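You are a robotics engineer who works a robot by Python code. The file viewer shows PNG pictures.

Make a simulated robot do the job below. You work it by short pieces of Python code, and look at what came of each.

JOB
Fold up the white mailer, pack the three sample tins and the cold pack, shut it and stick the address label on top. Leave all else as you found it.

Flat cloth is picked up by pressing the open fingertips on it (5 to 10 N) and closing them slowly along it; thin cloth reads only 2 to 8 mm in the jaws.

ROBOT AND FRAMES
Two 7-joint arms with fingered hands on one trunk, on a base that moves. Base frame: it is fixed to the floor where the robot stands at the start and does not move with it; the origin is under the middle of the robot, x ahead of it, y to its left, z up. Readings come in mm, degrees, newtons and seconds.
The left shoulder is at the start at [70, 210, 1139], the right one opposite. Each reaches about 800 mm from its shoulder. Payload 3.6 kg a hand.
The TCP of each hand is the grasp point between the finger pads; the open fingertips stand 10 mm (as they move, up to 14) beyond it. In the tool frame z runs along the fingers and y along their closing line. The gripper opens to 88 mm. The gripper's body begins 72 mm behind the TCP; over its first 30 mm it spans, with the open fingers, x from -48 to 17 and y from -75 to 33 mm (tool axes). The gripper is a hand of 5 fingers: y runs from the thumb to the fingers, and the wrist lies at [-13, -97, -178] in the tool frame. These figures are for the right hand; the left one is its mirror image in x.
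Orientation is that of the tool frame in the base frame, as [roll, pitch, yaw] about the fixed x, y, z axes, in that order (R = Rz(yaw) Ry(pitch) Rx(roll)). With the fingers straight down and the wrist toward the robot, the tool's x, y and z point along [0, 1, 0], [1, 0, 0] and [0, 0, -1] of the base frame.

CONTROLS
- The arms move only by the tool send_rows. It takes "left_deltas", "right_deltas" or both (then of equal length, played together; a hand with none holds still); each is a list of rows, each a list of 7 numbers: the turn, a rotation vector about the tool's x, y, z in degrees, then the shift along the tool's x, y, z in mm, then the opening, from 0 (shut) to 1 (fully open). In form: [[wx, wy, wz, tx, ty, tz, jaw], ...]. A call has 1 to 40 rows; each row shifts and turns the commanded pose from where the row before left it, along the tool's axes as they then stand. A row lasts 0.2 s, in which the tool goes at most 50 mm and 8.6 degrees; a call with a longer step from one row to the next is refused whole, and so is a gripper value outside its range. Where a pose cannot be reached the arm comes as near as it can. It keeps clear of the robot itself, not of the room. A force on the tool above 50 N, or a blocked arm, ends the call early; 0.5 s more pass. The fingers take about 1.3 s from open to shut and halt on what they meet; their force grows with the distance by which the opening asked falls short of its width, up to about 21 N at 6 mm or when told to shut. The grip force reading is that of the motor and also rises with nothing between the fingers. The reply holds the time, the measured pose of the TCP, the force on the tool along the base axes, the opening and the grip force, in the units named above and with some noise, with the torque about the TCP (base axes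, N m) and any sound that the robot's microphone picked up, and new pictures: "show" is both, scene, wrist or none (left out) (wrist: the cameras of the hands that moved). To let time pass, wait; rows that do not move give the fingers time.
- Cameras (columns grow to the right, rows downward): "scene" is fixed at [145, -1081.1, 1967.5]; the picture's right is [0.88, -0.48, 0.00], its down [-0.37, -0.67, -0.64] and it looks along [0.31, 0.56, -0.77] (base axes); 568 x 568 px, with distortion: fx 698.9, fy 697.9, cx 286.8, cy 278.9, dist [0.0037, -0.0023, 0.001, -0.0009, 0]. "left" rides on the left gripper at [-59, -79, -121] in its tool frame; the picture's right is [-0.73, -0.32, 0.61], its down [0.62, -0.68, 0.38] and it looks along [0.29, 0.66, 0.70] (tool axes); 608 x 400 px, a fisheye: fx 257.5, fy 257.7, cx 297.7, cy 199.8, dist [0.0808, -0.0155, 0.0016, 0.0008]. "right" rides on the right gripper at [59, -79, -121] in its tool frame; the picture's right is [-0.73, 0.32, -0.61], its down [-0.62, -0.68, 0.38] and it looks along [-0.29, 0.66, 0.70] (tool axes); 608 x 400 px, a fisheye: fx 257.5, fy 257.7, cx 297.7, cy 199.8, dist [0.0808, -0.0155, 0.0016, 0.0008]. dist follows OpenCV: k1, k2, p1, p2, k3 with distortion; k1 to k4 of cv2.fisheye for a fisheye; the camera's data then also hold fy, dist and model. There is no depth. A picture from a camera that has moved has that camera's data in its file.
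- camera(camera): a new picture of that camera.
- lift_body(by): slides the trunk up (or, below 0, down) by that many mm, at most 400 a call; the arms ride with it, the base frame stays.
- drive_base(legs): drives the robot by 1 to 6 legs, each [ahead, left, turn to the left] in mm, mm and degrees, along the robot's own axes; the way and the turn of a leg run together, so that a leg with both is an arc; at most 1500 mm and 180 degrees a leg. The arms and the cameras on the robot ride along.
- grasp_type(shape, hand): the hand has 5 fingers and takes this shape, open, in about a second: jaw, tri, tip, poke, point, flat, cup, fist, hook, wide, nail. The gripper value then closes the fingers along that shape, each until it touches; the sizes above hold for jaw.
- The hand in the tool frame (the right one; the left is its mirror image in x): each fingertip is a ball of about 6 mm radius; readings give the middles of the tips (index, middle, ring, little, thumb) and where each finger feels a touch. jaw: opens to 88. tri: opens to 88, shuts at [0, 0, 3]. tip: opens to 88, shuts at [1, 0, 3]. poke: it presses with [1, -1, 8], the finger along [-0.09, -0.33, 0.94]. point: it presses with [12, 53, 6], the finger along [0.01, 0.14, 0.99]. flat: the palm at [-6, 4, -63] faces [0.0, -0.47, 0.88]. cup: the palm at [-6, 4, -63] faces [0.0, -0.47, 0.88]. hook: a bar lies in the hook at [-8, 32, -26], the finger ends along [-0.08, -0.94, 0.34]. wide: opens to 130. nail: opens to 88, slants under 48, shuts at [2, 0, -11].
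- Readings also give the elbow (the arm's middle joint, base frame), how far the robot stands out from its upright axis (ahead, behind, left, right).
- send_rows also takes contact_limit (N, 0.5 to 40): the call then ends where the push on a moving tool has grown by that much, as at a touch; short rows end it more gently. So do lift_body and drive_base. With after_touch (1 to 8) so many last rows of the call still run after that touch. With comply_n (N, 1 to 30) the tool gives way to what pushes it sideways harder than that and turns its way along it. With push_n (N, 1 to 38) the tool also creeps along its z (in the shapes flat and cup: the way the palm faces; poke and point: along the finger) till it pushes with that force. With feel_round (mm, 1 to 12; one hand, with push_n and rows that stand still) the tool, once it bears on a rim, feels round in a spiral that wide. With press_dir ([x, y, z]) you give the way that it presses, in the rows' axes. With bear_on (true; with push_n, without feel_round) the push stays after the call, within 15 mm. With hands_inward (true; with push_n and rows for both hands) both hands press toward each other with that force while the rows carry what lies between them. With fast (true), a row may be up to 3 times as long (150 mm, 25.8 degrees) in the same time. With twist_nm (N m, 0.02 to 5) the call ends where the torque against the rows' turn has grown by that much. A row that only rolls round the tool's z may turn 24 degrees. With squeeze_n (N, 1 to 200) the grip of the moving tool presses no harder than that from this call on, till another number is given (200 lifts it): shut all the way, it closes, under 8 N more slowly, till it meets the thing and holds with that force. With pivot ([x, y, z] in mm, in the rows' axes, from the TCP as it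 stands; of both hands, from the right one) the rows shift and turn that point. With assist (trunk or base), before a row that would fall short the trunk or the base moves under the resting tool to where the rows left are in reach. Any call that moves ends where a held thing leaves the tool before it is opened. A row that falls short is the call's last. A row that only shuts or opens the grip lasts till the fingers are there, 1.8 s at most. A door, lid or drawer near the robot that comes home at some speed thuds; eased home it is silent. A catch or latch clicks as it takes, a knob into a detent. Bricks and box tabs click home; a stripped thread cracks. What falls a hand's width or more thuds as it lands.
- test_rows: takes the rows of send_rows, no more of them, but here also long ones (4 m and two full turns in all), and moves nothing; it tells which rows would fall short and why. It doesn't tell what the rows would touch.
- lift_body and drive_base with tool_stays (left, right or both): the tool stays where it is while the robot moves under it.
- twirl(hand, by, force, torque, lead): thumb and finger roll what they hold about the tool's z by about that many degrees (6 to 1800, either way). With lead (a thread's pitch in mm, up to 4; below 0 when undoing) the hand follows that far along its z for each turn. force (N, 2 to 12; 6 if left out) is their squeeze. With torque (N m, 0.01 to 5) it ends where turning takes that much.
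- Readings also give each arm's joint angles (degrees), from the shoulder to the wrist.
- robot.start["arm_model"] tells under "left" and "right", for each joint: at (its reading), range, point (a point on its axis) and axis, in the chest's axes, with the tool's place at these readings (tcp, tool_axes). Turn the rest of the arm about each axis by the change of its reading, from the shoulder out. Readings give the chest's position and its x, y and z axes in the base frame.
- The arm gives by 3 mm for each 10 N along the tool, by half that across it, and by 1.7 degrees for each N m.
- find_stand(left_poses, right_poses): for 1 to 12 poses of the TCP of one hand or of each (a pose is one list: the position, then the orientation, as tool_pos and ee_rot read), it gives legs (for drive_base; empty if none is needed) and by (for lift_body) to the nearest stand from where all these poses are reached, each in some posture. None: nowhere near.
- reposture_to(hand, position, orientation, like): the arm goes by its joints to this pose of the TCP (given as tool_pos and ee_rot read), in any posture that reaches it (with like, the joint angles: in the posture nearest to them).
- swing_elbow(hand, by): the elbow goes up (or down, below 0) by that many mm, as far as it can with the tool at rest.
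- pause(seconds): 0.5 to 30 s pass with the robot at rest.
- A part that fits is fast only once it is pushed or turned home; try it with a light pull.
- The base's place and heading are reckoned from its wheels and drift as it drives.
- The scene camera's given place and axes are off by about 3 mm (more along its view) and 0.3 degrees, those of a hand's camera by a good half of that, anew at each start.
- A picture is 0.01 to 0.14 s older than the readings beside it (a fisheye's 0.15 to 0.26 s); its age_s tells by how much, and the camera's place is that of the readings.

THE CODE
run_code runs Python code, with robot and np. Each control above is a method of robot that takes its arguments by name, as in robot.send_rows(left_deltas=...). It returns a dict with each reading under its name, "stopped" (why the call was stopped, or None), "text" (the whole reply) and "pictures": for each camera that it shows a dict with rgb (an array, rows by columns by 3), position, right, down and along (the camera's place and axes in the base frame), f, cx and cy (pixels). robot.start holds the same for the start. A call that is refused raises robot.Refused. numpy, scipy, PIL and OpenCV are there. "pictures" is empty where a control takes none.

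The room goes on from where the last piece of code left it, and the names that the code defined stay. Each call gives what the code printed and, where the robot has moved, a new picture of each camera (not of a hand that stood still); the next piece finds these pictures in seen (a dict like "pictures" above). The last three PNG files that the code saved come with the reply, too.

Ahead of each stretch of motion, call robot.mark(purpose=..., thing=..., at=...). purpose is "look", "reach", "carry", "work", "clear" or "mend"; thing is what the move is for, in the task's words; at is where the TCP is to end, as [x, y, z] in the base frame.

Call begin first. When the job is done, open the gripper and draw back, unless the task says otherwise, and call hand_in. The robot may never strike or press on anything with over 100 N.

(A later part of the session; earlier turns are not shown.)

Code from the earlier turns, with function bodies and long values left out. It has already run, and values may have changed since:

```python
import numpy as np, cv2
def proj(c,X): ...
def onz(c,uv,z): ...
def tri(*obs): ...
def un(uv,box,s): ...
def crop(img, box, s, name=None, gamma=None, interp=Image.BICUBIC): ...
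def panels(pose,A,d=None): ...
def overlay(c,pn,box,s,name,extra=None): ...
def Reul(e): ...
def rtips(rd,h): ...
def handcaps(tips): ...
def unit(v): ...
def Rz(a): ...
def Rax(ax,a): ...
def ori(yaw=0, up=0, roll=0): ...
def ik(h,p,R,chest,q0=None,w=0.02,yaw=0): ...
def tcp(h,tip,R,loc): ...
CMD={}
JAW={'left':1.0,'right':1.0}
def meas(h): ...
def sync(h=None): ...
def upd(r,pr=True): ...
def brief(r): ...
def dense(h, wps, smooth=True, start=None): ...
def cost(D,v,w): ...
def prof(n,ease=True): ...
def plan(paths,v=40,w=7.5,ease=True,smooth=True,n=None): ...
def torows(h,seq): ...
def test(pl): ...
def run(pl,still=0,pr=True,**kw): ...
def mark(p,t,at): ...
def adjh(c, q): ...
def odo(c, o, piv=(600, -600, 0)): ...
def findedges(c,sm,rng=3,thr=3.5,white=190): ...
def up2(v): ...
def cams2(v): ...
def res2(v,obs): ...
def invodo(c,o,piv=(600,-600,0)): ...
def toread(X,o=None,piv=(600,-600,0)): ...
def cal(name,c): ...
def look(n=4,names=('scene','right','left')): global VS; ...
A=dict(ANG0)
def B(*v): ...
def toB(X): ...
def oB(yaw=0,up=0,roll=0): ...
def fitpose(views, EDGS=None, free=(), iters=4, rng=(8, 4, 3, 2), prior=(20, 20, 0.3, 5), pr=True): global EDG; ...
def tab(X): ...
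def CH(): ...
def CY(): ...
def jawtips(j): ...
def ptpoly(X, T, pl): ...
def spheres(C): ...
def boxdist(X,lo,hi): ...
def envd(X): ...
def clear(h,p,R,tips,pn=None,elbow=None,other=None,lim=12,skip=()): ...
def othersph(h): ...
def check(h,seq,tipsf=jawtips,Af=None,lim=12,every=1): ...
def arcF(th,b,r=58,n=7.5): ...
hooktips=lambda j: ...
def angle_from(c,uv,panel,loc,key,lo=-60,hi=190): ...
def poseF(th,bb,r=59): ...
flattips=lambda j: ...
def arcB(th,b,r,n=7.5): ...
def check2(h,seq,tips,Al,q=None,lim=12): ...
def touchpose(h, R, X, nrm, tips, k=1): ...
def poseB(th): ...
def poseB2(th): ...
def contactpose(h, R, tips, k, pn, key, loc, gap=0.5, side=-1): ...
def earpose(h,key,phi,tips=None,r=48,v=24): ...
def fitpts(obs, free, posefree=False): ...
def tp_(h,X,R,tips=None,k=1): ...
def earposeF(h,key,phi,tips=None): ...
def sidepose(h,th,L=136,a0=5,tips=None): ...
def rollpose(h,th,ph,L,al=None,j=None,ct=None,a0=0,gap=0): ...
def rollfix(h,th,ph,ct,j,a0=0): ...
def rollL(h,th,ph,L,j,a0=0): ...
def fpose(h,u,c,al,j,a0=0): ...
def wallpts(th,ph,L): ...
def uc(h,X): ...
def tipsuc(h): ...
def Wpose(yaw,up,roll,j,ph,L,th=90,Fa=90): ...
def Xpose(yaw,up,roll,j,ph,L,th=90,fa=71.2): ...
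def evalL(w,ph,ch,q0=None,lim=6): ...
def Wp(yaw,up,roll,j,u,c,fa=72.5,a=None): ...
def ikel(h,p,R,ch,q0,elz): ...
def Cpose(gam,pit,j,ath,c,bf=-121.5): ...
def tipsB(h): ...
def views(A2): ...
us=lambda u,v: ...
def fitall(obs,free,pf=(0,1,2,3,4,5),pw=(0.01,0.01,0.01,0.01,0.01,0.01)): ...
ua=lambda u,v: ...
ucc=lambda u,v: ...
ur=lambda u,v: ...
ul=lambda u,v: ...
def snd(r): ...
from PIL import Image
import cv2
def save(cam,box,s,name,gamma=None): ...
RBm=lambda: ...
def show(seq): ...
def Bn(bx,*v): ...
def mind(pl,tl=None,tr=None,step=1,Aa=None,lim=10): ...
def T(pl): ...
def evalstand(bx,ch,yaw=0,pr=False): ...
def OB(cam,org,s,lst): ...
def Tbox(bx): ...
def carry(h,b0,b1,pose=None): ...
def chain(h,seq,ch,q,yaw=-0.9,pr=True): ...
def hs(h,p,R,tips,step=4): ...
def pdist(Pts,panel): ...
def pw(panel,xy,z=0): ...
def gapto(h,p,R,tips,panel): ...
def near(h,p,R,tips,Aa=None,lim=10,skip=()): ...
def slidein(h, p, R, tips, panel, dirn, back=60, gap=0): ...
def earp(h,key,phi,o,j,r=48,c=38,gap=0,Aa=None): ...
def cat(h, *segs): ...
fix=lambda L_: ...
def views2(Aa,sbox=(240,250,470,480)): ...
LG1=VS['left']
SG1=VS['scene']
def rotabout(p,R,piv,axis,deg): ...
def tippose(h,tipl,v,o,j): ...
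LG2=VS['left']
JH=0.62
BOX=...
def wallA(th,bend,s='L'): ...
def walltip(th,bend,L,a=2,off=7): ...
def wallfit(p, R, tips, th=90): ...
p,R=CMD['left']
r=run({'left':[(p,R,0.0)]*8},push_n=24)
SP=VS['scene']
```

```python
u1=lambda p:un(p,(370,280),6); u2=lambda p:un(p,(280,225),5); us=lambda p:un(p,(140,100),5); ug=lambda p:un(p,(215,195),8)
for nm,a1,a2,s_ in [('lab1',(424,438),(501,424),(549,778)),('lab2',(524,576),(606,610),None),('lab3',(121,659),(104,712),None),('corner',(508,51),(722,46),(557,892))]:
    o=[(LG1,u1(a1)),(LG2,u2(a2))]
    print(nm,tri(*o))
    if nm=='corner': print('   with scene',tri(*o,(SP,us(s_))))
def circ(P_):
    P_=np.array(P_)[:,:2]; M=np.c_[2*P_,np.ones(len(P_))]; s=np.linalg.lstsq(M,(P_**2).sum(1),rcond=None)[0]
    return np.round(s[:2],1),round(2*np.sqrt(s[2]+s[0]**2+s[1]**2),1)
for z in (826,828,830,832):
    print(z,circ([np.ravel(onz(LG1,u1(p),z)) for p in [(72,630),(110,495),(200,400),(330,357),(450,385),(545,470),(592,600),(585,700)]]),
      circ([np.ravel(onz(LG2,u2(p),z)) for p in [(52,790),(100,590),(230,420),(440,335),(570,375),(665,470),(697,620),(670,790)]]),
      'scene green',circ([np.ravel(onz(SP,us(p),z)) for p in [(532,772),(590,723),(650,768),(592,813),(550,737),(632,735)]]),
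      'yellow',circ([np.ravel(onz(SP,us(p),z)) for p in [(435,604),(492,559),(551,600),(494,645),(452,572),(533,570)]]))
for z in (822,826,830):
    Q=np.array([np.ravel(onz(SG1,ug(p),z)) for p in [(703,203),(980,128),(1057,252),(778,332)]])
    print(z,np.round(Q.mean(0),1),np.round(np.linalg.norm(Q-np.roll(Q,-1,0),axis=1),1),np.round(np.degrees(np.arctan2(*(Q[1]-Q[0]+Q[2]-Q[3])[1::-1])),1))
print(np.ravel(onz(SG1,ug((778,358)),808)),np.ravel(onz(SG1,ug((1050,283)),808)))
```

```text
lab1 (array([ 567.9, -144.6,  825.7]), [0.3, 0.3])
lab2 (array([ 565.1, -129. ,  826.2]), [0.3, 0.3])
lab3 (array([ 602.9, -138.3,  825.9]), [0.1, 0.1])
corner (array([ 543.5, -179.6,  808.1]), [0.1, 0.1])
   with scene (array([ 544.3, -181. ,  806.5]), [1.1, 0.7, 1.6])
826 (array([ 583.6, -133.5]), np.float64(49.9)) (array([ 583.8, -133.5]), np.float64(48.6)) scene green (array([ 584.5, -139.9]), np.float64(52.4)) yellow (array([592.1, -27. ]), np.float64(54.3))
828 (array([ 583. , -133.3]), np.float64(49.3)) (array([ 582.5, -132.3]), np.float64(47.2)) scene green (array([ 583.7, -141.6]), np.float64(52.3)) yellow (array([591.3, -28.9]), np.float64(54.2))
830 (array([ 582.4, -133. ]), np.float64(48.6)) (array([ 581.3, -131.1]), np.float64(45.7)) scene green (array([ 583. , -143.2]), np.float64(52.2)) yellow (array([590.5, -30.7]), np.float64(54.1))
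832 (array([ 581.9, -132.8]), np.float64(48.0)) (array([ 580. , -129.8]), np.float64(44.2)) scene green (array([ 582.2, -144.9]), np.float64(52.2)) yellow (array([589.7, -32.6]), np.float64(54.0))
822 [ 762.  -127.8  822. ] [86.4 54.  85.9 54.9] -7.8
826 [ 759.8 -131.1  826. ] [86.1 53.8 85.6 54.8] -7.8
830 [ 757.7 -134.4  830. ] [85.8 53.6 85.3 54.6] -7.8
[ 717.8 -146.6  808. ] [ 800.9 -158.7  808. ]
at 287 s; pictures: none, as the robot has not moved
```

```python
ITEM={'green':np.array([583.7,-133.5,826]),'yellow':np.array([591.3,-21.5,826]),'red':np.array([668,298,826.]),'pack':np.array([761,-124,824.])}
def bestq(h,p,R,ch,seeds,yaw=0):
    best=None
    for q0 in seeds:
        q,e,m,el=ik(h,np.array(p,float),R,np.array(ch,float),q0=np.array(q0,float),yaw=yaw)
        sc=m if e<1 else -e
        if best is None or sc>best[0]: best=(sc,q,el)
    return best
SEEDB=[[88,28,-113,94,110,-35,-40],[60,70,-70,90,110,-55,-30]]
for ch in ([141,-396,1140],[170,-300,1140],[185,-240,1140],[185,-240,1080],[185,-180,1140]):
    o=[]
    for nm,p,yw in [('pack',(761,-124,820),-97.8),('red',(668,298,820),10),('red',(668,298,820),-25),('yel',(591,-21,820),-55),('grn',(584,-133,820),-70),('b1',(585,-455,818),-112),('b2',(640,-420,818),-112),('b3',(625,-345,818),-90),('b1up',(585,-455,905),-112)]:
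        sc,q,el=bestq('left',p,ori(yw,0,0),ch,SEEDB); o.append('%s %.0f'%(nm,sc))
    print(ch,o)
```

```text
[141, -396, 1140] ['pack -9', 'red -11', 'red -46', 'yel 37', 'grn 36', 'b1 27', 'b2 21', 'b3 32', 'b1up 24']
[170, -300, 1140] ['pack 11', 'red 50', 'red 24', 'yel 29', 'grn 26', 'b1 26', 'b2 24', 'b3 35', 'b1up 26']
[185, -240, 1140] ['pack 16', 'red 51', 'red 38', 'yel 21', 'grn 22', 'b1 16', 'b2 18', 'b3 36', 'b1up 17']
[185, -240, 1080] ['pack 14', 'red 41', 'red 32', 'yel 17', 'grn 17', 'b1 17', 'b2 20', 'b3 34', 'b1up 18']
[185, -180, 1140] ['pack 18', 'red 46', 'red 46', 'yel 19', 'grn 23', 'b1 2', 'b2 2', 'b3 28', 'b1up 4']
at 287 s; pictures: none, as the robot has not moved
```

```python
from scipy.optimize import minimize
keepB=BOX.copy(); BOX=np.array([0,0,0,0.]); pn0=panels(BOX,A); BOX=keepB
WK=['F','B','lid','tuck','iL','iR','dL','dR']
def handsph(j):
    C_,r_,n_=hs('left',np.zeros(3),np.eye(3),jawtips(j),step=7); return C_,r_,n_
HT=handsph(0.67); HP=handsph(0.73)
def place(H,a,b,yw,c=12.5):
    R=ori(yw,0,0); return H[0]@R.T+np.array([a,b,c]),H[1]
def dcyl(C_,r_,a,b,Rr=25,h=18):
    dr=np.maximum(np.hypot(C_[:,0]-a,C_[:,1]-b)-Rr,0); dz=np.maximum(C_[:,2]-h,0); return (np.hypot(dr,dz)-r_).min()
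def dpack(C_,r_,a,b,yw,h=16):
    f=np.array([np.cos(np.radians(yw)),np.sin(np.radians(yw))]); l=np.array([-f[1],f[0]]); d=C_[:,:2]-[a,b]
    return (np.sqrt(np.maximum(abs(d@f)-27,0)**2+np.maximum(abs(d@l)-43,0)**2+np.maximum(C_[:,2]-h,0)**2)-r_).min()
def dwall(C_,r_): return min((pdist(C_,pn0[k])[0]-r_-0.9).min() for k in WK)
def score(x,order,full=False):
    X=x.reshape(4,3); s=[]
    for n,i in enumerate(order):
        a,b,yw=X[i]
        C_,r_=place(HP if i==3 else HT,a,b,yw); s.append(dwall(C_,r_))
        for k in order[:n]:
            s.append(dpack(C_,r_,*X[3]) if k==3 else dcyl(C_,r_,*X[k][:2]))
        s.append((yw+120)*2+5); s.append((-80-yw)*2+5)
    for i in range(3):
        a,b=X[i][:2]; s+=[99-abs(b)-25,61-a-25,a-25+69]
        for k in range(i): s.append(np.hypot(*(X[i][:2]-X[k][:2]))-50)
        s.append(dpack(np.array([[a,b,0.]]),np.array([25.]),*X[3]))
    a,b,yw=X[3]; f=np.array([np.cos(np.radians(yw)),np.sin(np.radians(yw))]); l=np.array([-f[1],f[0]])
    for u in(-1,1):
        for v in(-1,1):
            q=np.array([a,b])+27*u*f+43*v*l; s+=[99-abs(q[1]),61-q[0],q[0]+69]
    s=np.array(s)
    return s if full else s.min()
import itertools,time
rng=np.random.default_rng(0); res_=[]; t0=time.time()
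inits=[([-20,-48,-110, 27,-22,-110, -28,4,-115, 12,60,-92],[(0,1,2,3),(2,1,0,3),(3,2,1,0),(2,0,1,3),(1,0,2,3)]),
       ([-28,62,-115, 28,55,-105, -20,5,-112, 8,-48,-92],[(0,1,2,3),(3,2,1,0),(3,1,0,2),(3,2,0,1)]),
       ([-28,62,-115, 28,62,-105, 20,10,-105, -10,-48,-105],[(0,1,2,3),(3,2,1,0),(3,2,0,1)]),
       ([-28,-45,-115, 28,-45,-105, 20,62,-105, -20,20,-115],[(0,1,2,3),(0,1,3,2)])]
for x0,orders in inits:
    for od in orders:
        if time.time()-t0>100: break
        r_=minimize(lambda z:-z[-1],np.r_[x0,-10.],constraints={'type':'ineq','fun':lambda z:score(z[:-1],od,True)-z[-1]},method='SLSQP',options=dict(maxiter=25,eps=0.3))
        res_.append((score(r_.x[:-1],od),od,r_.x[:-1])); print(round(res_[-1][0],1),od,np.round(r_.x[:-1]))
```

```text
-6.0 (0, 1, 2, 3) [ -20.  -48. -110.   27.  -22. -110.  -28.    4. -115.   12.   60.  -92.]
3.7 (2, 1, 0, 3) [ -20.  -41. -114.   30.  -23. -114.  -37.   10. -114.   10.   58. -101.]
-7.0 (3, 2, 1, 0) [ -20.  -48. -110.   27.  -22. -110.  -28.    4. -115.   12.   60.  -92.]
3.7 (2, 0, 1, 3) [ -21.  -41. -114.   29.  -23. -110.  -37.   10. -114.   10.   58. -101.]
-6.0 (1, 0, 2, 3) [ -20.  -48. -110.   27.  -22. -110.  -28.    4. -115.   12.   60.  -92.]
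4.2 (0, 1, 2, 3) [ -37.   61. -114.   27.   59. -108.  -24.    9. -118.   12.  -45.  -85.]
-6.0 (3, 2, 1, 0) [ -28.   62. -115.   28.   55. -105.  -20.    5. -112.    8.  -48.  -92.]
-6.0 (3, 1, 0, 2) [ -28.   62. -115.   28.   55. -105.  -20.    5. -112.    8.  -48.  -92.]
-6.0 (3, 2, 0, 1) [ -28.   62. -115.   28.   55. -105.  -20.    5. -112.    8.  -48.  -92.]
-7.0 (0, 1, 2, 3) [ -28.   62. -115.   28.   62. -105.   20.   10. -105.  -10.  -48. -105.]
-6.0 (3, 2, 1, 0) [ -28.   62. -115.   28.   62. -105.   20.   10. -105.  -10.  -48. -105.]
-6.0 (3, 2, 0, 1) [ -28.   62. -115.   28.   62. -105.   20.   10. -105.  -10.  -48. -105.]
-7.0 (0, 1, 2, 3) [ -28.  -45. -115.   28.  -45. -105.   20.   62. -105.  -20.   20. -115.]
-6.0 (0, 1, 3, 2) [ -28.  -45. -115.   28.  -45. -105.   20.   62. -105.  -20.   20. -115.]
at 287 s; pictures: none, as the robot has not moved
```

```python
sync(); JAW['left']=0.0; JAW['right']=JH
pr,Rr0=CMD['right']; plf,Rl0=CMD['left']
CMD['right']=(pr+np.array([0,0,-4.0]),Rr0); CMD['left']=(plf+np.array([0,0,-6.5]),Rl0)
wpR=[(pr+np.array([0,0,45]),Rr0,JH),(B(14,-62,108),oB(94,0,0),JH),(B(16,-150,135),oB(86,10,0),0.7),(B(8,-262,160),oB(72,22,0),0.8)]
plR=cat('right',(wpR,38,6))['right']
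n=len(plR)
plL=[(plf+np.array([0,0,-6.5+6.3*min(1,(i+1)/3)]),Rl0,0.0) for i in range(n)]
pl={'right':plR,'left':plL}
for e in plR: print(np.round(toB(e[0])),near('right',e[0],e[1],jawtips(e[2]),lim=14))
print(T(pl))
```

```text
[ 11. -36.  20.] ['base-t0 8', 'table-t0 11']
[ 11. -36.  46.] []
[ 12. -42.  79.] []
[ 14. -61. 108.] []
[ 15. -92. 121.] []
[  16. -126.  129.] []
[  16. -159.  137.] []
[  15. -192.  145.] []
[  12. -225.  153.] []
[   9. -250.  158.] []
[   8. -262.  160.] []
test 11 rows: every row is in reach
left fingertips at the last pose, as now bent (base frame): [[606.0, -412.0, 819.0], [621.0, -413.0, 820.0], [635.0, -413.0, 824.0], [648.0, -424.0, 832.0], [611.0, -396.0, 823.0]]
right fingertips at the last pose, as now bent (base frame): [[612.0, -743.0, 973.0], [625.0, -748.0, 973.0], [638.0, -754.0, 976.0], [649.0, -759.0, 986.0], [596.0, -805.0, 950.0]]
True
at 287 s; pictures: scene
```

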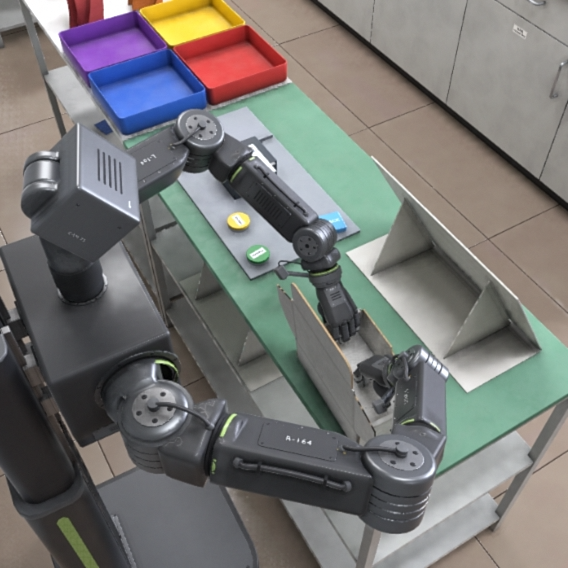

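```python
plL=[(plf+np.array([0,0,-6.5+6.0*np.clip((i-6)/4,0,1)]),Rl0,0.0) for i in range(n)]
mark('clear','white mailer',wpR[-1][0])
r=run({'right':plR,'left':plL}); print(snd(r))
look(2); views2({})
```

```text
t 290.8 stopped: None ['left_touch: [[-6.3, 11.9, 3.2], [9.4, 11.9, 3.6], [22.9, 11.8, -0.3], -, [-1.1, 1.6, -0.3]]', "left joints allow a turn about the tool's z of: [80.0, -10.0]", "right joints allow a turn about the tool's z of: [50.0, -20.0]"]
  l [612.2, -398.4, 826.6] [-179.1, -0.3, -1.2] F [-2.2, 3.1, 8.6] T [-0.09, -0.02, -0.08] op 12.5 21.3 q [  88.   28. -113.   95.  110.  -35.  -39.]
  r [606.4, -773.5, 963.6] [158.9, 0.2, 161.0] F [0.0, 0.4, -0.4] T [-0.02, 0.0, 0.0] op 69.1 0.1 q [  93.   82. -102.   86.  -30.   67.   94.]
   err right [1.1 1.4 0.1] 0.9 deg
   err left [0.4 0.  0.3] 0.4 deg
[]
None
at 291 s; pictures: scene, right, a.png, b.png, c.png
```

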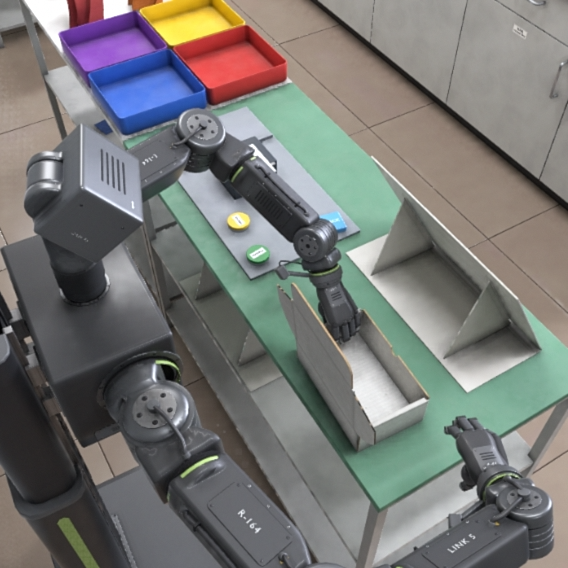

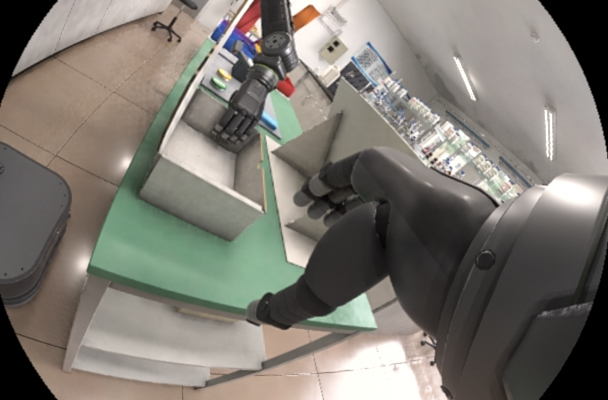

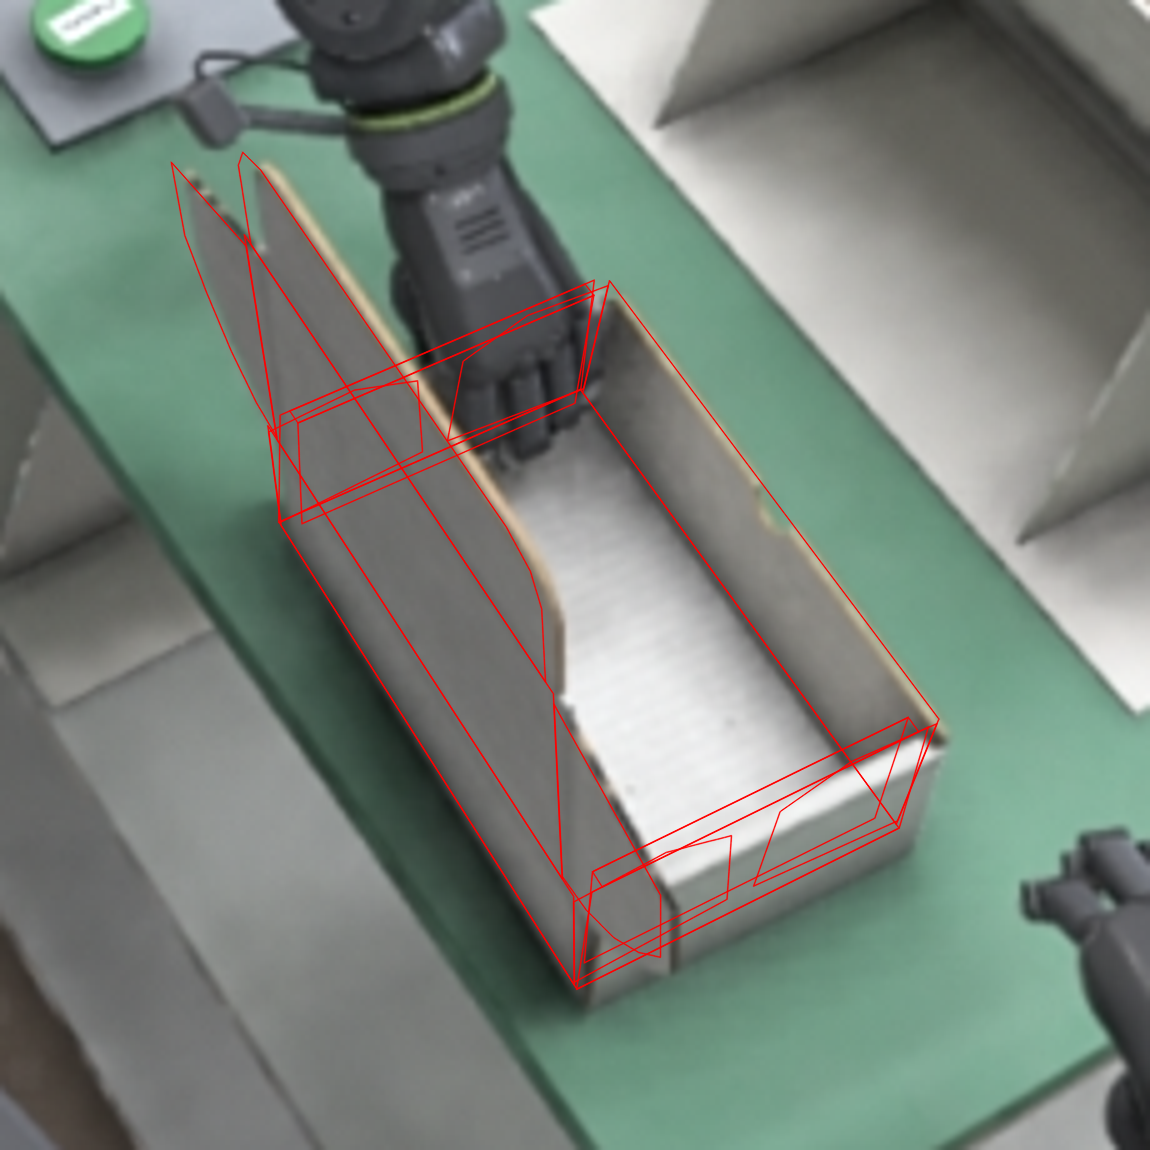

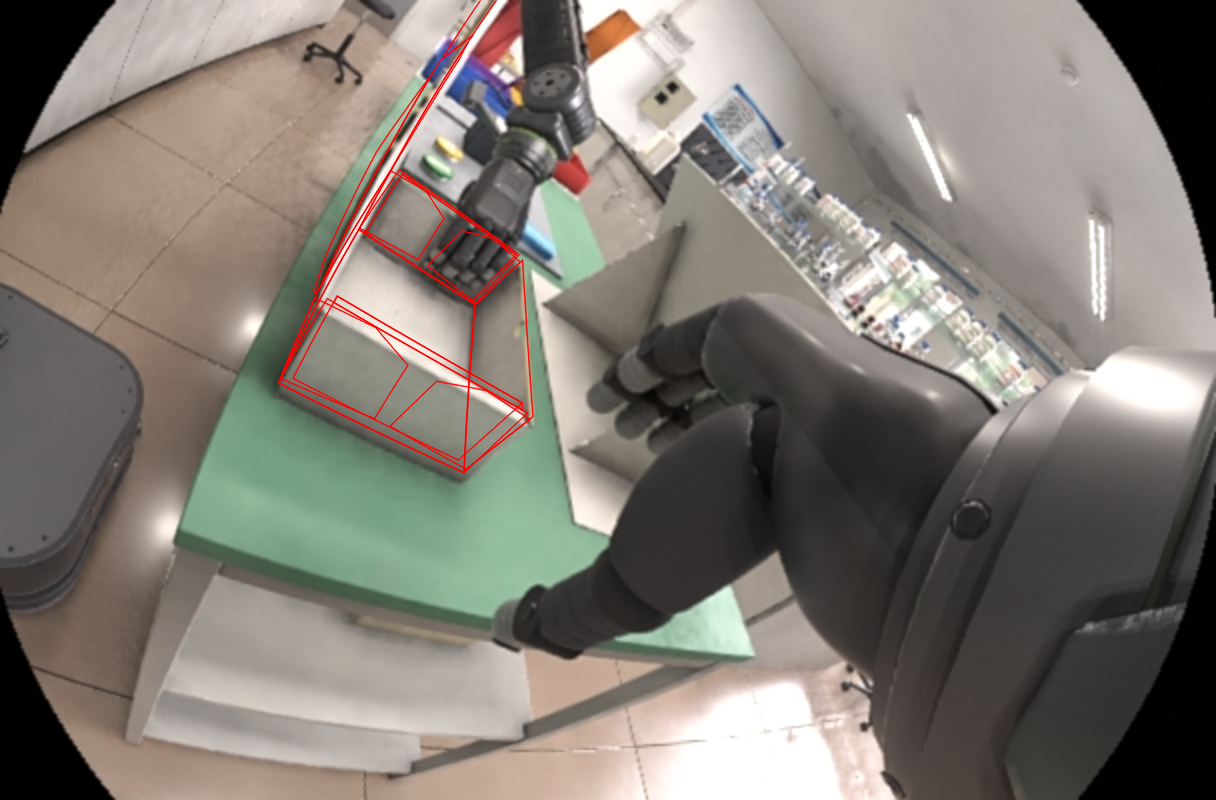

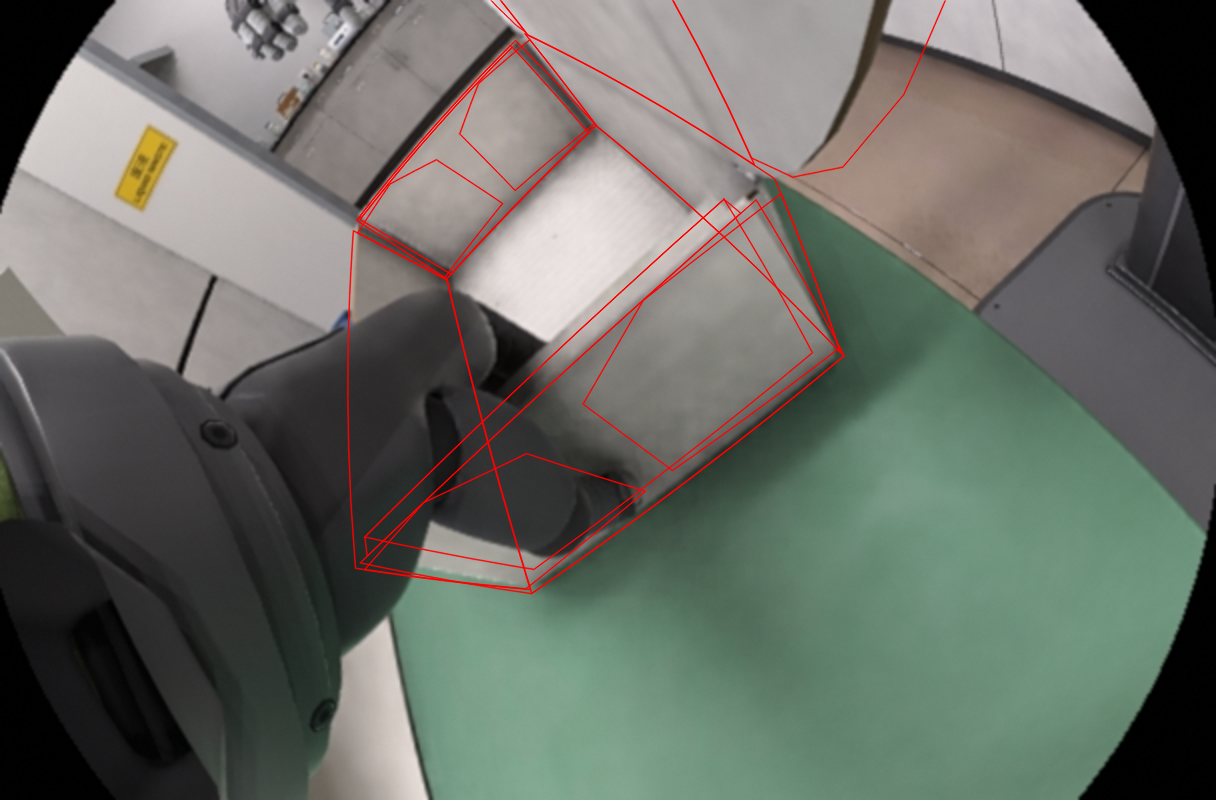

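```python
sync('left'); JAW['left']=0.0
p,R=CMD['left']
pl=cat('left',([(p+np.array([4,45,0.6]),R,0.0),(p+np.array([9,106,0.6]),R,0.0)],20,4))
if T(pl):
    mark('carry','white mailer',pl['left'][-1][0])
    r=run(pl,still=2)
    look(3)
    crop(VS['scene']['rgb'],(230,220,430,420),5,'a.png')
    crop(VS['left']['rgb'],(150,0,480,320),3,'b.png')
    crop(VS['right']['rgb'],(150,30,310,200),6,'c.png')
```

```text
test 7 rows: every row is in reach
left fingertips at the last pose, as now bent (base frame): [[614.0, -306.0, 820.0], [629.0, -307.0, 820.0], [643.0, -307.0, 824.0], [656.0, -318.0, 833.0], [620.0, -290.0, 824.0]]
t 292.8 stopped: None ['left_mean force: [0.12, -1.06, 3.98]', 'left_touch: [[-6.8, 13.3, 3.4], [8.8, 11.4, 2.7], [21.1, 11.7, -0.7], -, [-1.2, 3.3, 0.0]]', 'right_mean force: [0.19, -0.18, 0.4]', "left joints allow a turn about the tool's z of: [90.0, -20.0]"]
  l [620.6, -294.0, 825.0] [-179.1, -0.3, -1.1] F [0.0, -1.1, 3.3] T [-0.07, -0.02, -0.02] op 13.7 21.2 q [  86.   44. -110.   97.  115.  -41.  -55.]
  r [607.1, -775.5, 962.2] [158.8, 0.1, 161.0] F [0.9, -0.7, 0.8] T [-0.01, 0.04, 0.0] op 69.1 0.0 q [  93.   82. -103.   86.  -30.   66.   93.]
   err left [-0.6 -1.6 -2.2] 0.1 deg
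at 293 s; pictures: scene, left, a.png, b.png, c.png
```

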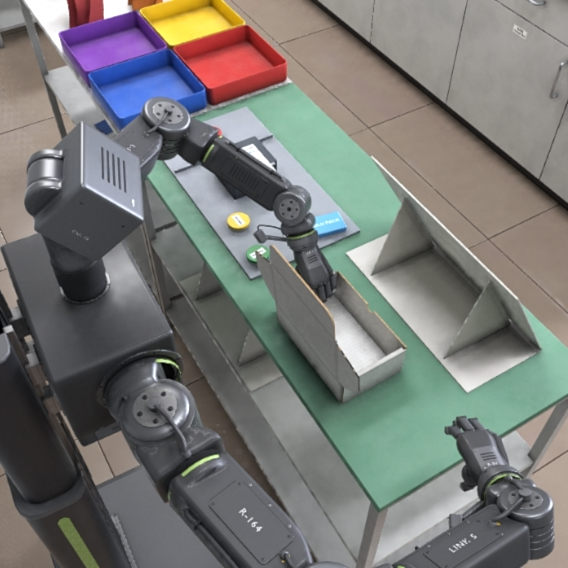

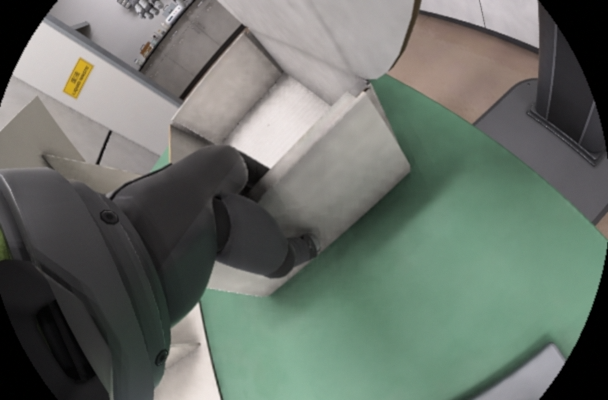

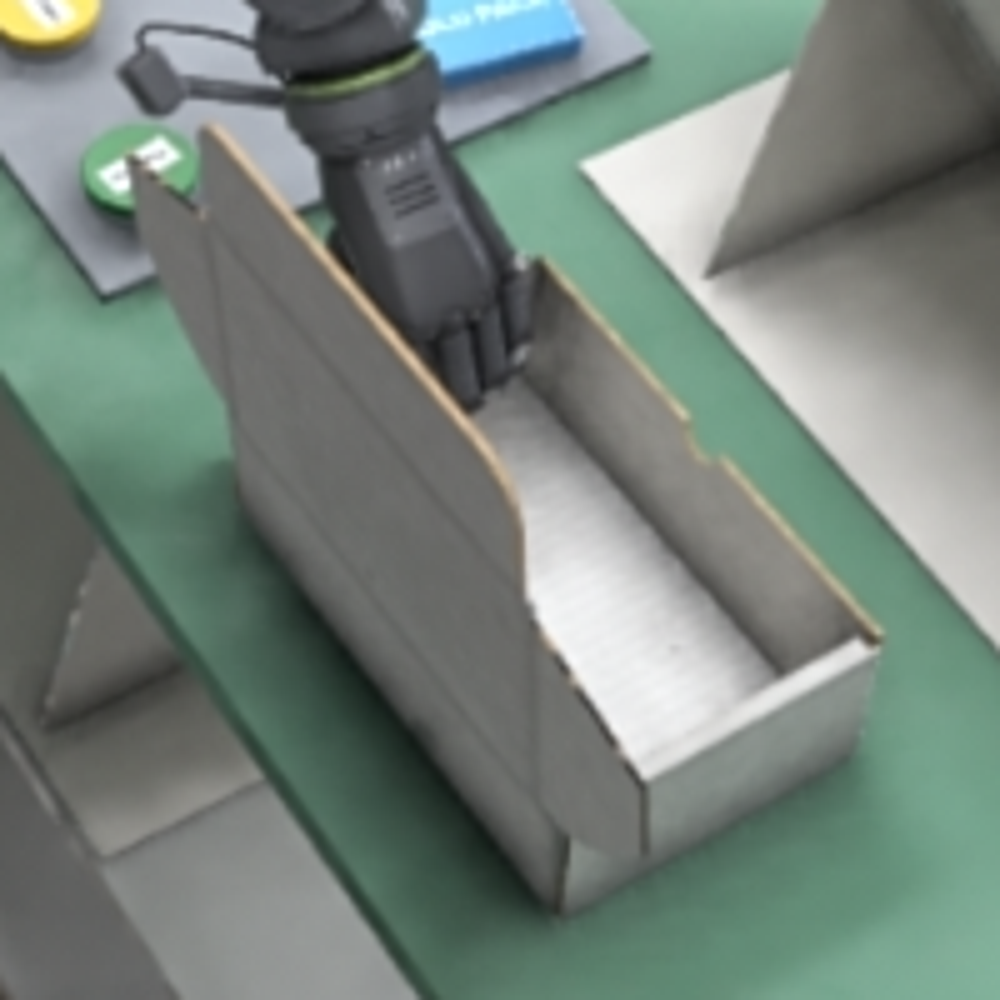

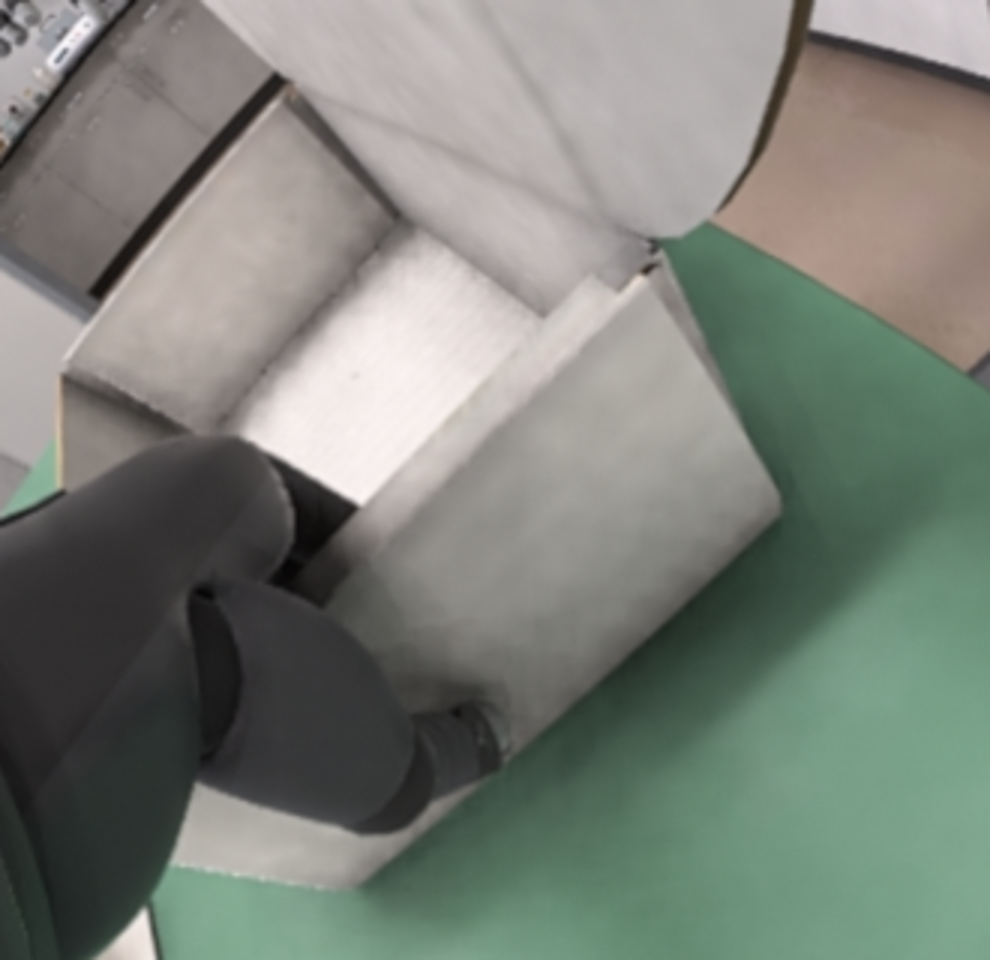

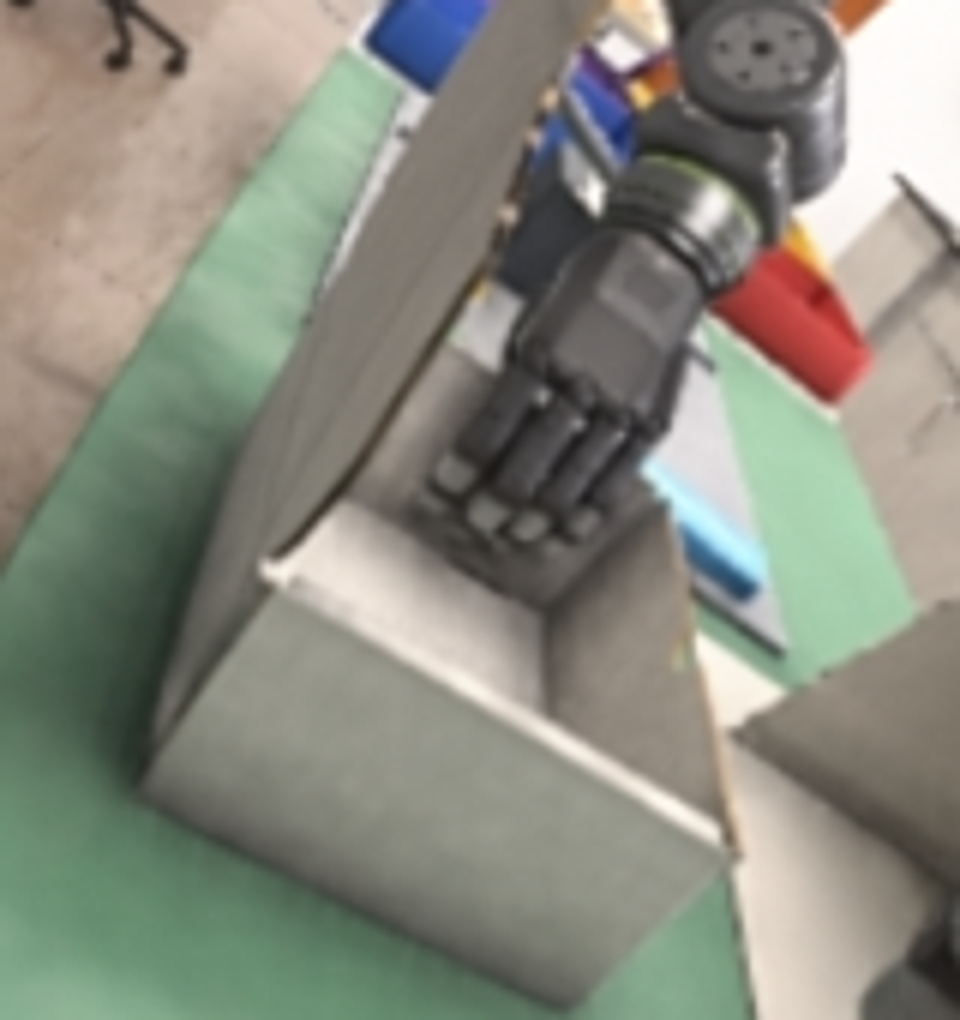

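```python
oS=OB('scene',(230,220),5,[((560,916),'base',(-69.9,-113.8)),((858,752),'base',(69.9,-113.8)),((883,634),'F',(141.1,-112)),((540,260),'F',(141.1,112)),((133,158),'dL',(-246.4,167.8)),((645,852),'dR',(-200.4,-167.8)),((645,783),'dR',(-246.4,-167.8))])
oH=OB('left',(150,0),3,[((782,505),'base',(-69.9,113.8)),((355,888),'base',(69.9,113.8)),((648,277),'oL',(-70,186.6)),((63,375),'F',(141.1,-112)),((405,217),'base',(-69.9,-107))])
oH+=OB('right',(150,30),6,[((138,790),'base',(-69.9,-113.8)),((572,1010),'base',(69.9,-113.8)),((738,856),'F',(141.1,-112)),((664,505),'F',(141.1,112)),((275,585),'oR',(-70,-186.6))])
BOX=np.array([622,-410,803.5,6.])
bH,aH=fitall(oH,dict(F=86,oR=90,oL=90),pf=(0,1,3))
bS,aS=fitall(oS,dict(F=86,B=86),pf=(0,1,3))
```

```text
[ 619.5 -414.1  803.5    3.5    0.     0. ] {'F': 86.4, 'oR': 83.8, 'oL': 87.2} res [-0.4 -0.4 -1.9  0.4  0.1 -0.2 -1.3 -0.3  0.3 -0.5  0.  -0.7  0.2 -0.7  0.2 -0.7  0.3 -1.   0.2  0.1]
[ 620.9 -418.4  803.5    3.2    0.     0. ] {'F': 87.5, 'B': 85.6} res [ 0.1 -0.1 -0.6 -0.7 -0.3  0.8  0.4 -1.  -0.5 -1.8  0.4  0.5  0.4  1. ]
at 293 s; pictures: none, as the robot has not moved
```

```python
BOX=np.array([620,-415.5,803.5,3.4]); A.update(F=86.5,B=86,lid=-1,oR=89,oL=89)
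keepB=BOX.copy(); BOX=np.array([0,0,0,0.]); pn0=panels(BOX,A); BOX=keepB
def score2(x,order,full=False,names=False):
    X=x.reshape(4,3); s=[];nm=[]
    def add(v,n): s.append(v); nm.append(n)
    for n,i in enumerate(order):
        a,b,yw=X[i]
        C_,r_=place(HP if i==3 else HT,a,b,yw)
        for k in WK: add((pdist(C_,pn0[k])[0]-r_-0.9).min()-(4 if k in('lid','tuck','dL') else 1.5),'h%d-%s'%(i,k))
        for k in order[:n]:
            add(dpack(C_,r_,*X[3]) if k==3 else dcyl(C_,r_,*X[k][:2]),'h%d-item%d'%(i,k))
        add((yw+124)*2+5,'yaw'); add((-80-yw)*2+5,'yaw')
    for i in range(3):
        a,b=X[i][:2]; add(98-abs(b)-25,'b%d'%i); add(62-a-25,'a%d'%i); add(a-25+68,'back%d'%i)
        for k in range(i): add(np.hypot(*(X[i][:2]-X[k][:2]))-50,'t%d%d'%(i,k))
        add(dpack(np.array([[a,b,0.]]),np.array([25.]),*X[3]),'p%d'%i)
    a,b,yw=X[3]; f=np.array([np.cos(np.radians(yw)),np.sin(np.radians(yw))]); l=np.array([-f[1],f[0]])
    for u in(-1,1):
        for v in(-1,1):
            q=np.array([a,b])+27*u*f+43*v*l; add(98-abs(q[1]),'pb'); add(62-q[0],'pa'); add(q[0]+68,'pback')
    s=np.array(s)
    if names: return [(n,round(v,1)) for n,v in zip(nm,s) if v<6]
    return s if full else s.min()
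for x0,od in [([-37,61,-114,27,59,-108,-24,9,-118,12,-45,-85],(0,1,2,3)),([-37,61,-114,27,59,-108,-24,9,-118,12,-45,-85],(1,0,2,3)),([-20,-41,-114,30,-23,-114,-37,10,-114,10,58,-101],(2,1,0,3)),([-30,61,-118,28,61,-105,-30,3,-120,10,-50,-90],(1,0,2,3))]:
    r_=minimize(lambda z:-z[-1],np.r_[x0,-5.],constraints={'type':'ineq','fun':lambda z:score2(z[:-1],od,True)-z[-1]},method='SLSQP',options=dict(maxiter=30,eps=0.2))
    print(round(score2(r_.x[:-1],od),1),od,np.round(r_.x[:-1]),score2(r_.x[:-1],od,names=True))
```

```text
4.1 (0, 1, 2, 3) [ -29.   64. -124.   29.   63. -120.  -20.   11. -124.   14.  -44.  -87.] [('h0-B', np.float64(4.1)), ('h0-iL', np.float64(4.1)), ('yaw', np.float64(4.1)), ('h1-F', np.float64(4.1)), ('h1-iL', np.float64(4.1)), ('h2-item0', np.float64(5.4)), ('h2-item1', np.float64(4.1)), ('yaw', np.float64(4.1)), ('h3-lid', np.float64(4.1)), ('h3-iR', np.float64(4.1)), ('h3-item2', np.float64(4.1)), ('t20', np.float64(4.1)), ('p2', np.float64(4.1)), ('pa', np.float64(4.1))]
4.1 (1, 0, 2, 3) [ -29.   64. -124.   29.   63. -120.  -20.   11. -124.   14.  -44.  -87.] [('h1-F', np.float64(4.1)), ('h1-iL', np.float64(4.1)), ('h0-B', np.float64(4.1)), ('h0-iL', np.float64(4.1)), ('yaw', np.float64(4.1)), ('h2-item1', np.float64(4.1)), ('h2-item0', np.float64(5.4)), ('yaw', np.float64(4.1)), ('h3-lid', np.float64(4.1)), ('h3-iR', np.float64(4.1)), ('h3-item2', np.float64(4.1)), ('t20', np.float64(4.1)), ('p2', np.float64(4.1)), ('pa', np.float64(4.1))]
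3.1 (2, 1, 0, 3) [ -18.  -41. -119.   32.  -23. -125.  -35.   10. -116.   12.   57. -101.] [('h2-B', np.float64(3.1)), ('h2-lid', np.float64(3.6)), ('h2-dL', np.float64(3.1)), ('h1-F', np.float64(3.1)), ('yaw', np.float64(3.1)), ('h0-iR', np.float64(3.1)), ('h0-item1', np.float64(3.1)), ('h3-iL', np.float64(3.1)), ('h3-item2', np.float64(3.1)), ('h3-item1', np.float64(3.1)), ('a1', np.float64(5.2)), ('t10', np.float64(3.1)), ('t20', np.float64(3.1)), ('p2', np.float64(3.1)), ('pa', np.float64(3.1))]
4.1 (1, 0, 2, 3) [ -29.   64. -124.   29.   62. -123.  -20.   11. -123.   14.  -44.  -87.] [('h1-F', np.float64(4.8)), ('h0-B', np.float64(4.1)), ('h0-iL', np.float64(4.1)), ('yaw', np.float64(4.1)), ('h2-item1', np.float64(4.1)), ('h2-item0', np.float64(4.3)), ('h3-lid', np.float64(4.1)), ('h3-iR', np.float64(4.1)), ('h3-item2', np.float64(4.1)), ('t20', np.float64(4.1)), ('p2', np.float64(4.1)), ('pa', np.float64(4.1))]
at 293 s; pictures: none, as the robot has not moved
```

```python
LAY={'green':(-29,63,-121),'yellow':(29,62,-120),'red':(-20,10,-121),'pack':(13,-44,-88)}
ZG=822.5
def gpose(c,yw,dz=0,xo=2):
    R=ori(yw,0,0); return np.array([c[0],c[1],ZG+dz])-xo*R[:,0],R
sync('left'); JAW['left']=0.0
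p,R=CMD['left']
pg,Rg=gpose(ITEM['green'],-82,28)
pre=[(p+np.array([0,0,1]),R,0.42),(p+np.array([0,0,3]),R,0.42)]
CMD['left']=(pre[-1][0],R); JAW['left']=0.42
mv=cat('left',([(p+np.array([1,0,45]),R,0.45),(p+np.array([2,22,80]),ori(-89,0,0),0.6),(np.array([602,-190,905.]),ori(-85,0,0),0.8),(pg+np.array([0,-6,22]),Rg,0.8),(pg,Rg,0.8)],30,6))['left']
CMD['left']=(p,R); JAW['left']=0.0
pl={'left':pre+mv}
for e in pl['left']: print(np.round(toB(e[0])),round(e[2],2),near('left',e[0],e[1],jawtips(e[2]),lim=8))
if T(pl):
    mark('reach','green sample tin',gpose(ITEM['green'],-82)[0])
    r=run(pl)
    look(2)
    def drawcirc(cam,c,z,Rr,img,col=(255,0,0),org=(0,0),s=2):
        t_=np.linspace(0,2*np.pi,60); uv=proj(cam,np.c_[c[0]+Rr*np.cos(t_),c[1]+Rr*np.sin(t_),0*t_+z])
        cv2.polylines(img,[np.round((uv-org+0.5)*s-0.5).astype(np.int32)],True,col,1)
    def showcirc(cam,lst,name,box=None,s=2):
        box=box or (0,0,cam['rgb'].shape[1],cam['rgb'].shape[0])
        img=cv2.resize(np.ascontiguousarray(cam['rgb'][box[1]:box[3],box[0]:box[2]]).astype(np.uint8),None,fx=s,fy=s,interpolation=cv2.INTER_CUBIC)
        for c in lst: drawcirc(cam,c,c[2],25,img,org=np.array(box[:2]),s=s)
        Image.fromarray(img).save(name)
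    showcirc(VS['left'],[ITEM['green'],ITEM['yellow']],'a.png')
    overlay(VS['scene'],panels(BOX,A),(230,220,430,420),5,'b.png')
```

```text
[  8. 121.  22.] 0.42 ['eFL-palm 6', 'oL-palm -1', 'sL-palm -3', 'iL-palm -3']
[  8. 121.  24.] 0.42 ['oL-palm 1', 'sL-palm -1', 'iL-palm -1']
[  8. 121.  34.] 0.43 ['iL-t0 3']
[  9. 121.  55.] 0.44 ['iL-t0 4']
[ 10. 126.  83.] 0.51 ['sL-t0 5', 'iL-t0 5']
[ 11. 145. 102.] 0.61 []
[  8. 173. 102.] 0.68 []
[  2. 200. 102.] 0.74 []
[ -5. 227. 101.] 0.8 []
[-14. 252.  93.] 0.8 []
[-21. 273.  76.] 0.8 []
[-22. 282.  57.] 0.8 []
[-22. 283.  47.] 0.8 []
test 13 rows: every row is in reach
left fingertips at the last pose, as now bent (base frame): [[578.0, -148.0, 847.0], [594.0, -146.0, 847.0], [607.0, -144.0, 851.0], [621.0, -152.0, 860.0], [581.0, -131.0, 850.0]]
t 297.7 stopped: None ["left joints allow a turn about the tool's z of: [90.0, -110.0]"]
  l [580.0, -131.8, 849.9] [-179.6, 0.4, 8.1] F [0.2, -0.8, -0.2] T [0.01, -0.02, 0.03] op 67.7 0.0 q [  90.   72. -112.  105.  120.  -49.  -67.]
  r [606.6, -774.1, 964.3] [158.9, 0.2, 161.0] F [-0.7, -0.4, 0.6] T [0.0, 0.02, 0.03] op 69.1 0.1 q [  94.   82. -103.   86.  -30.   67.   93.]
   err left [-1.7  2.  -0.6] 0.6 deg
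at 298 s; pictures: scene, left, a.png, b.png
```

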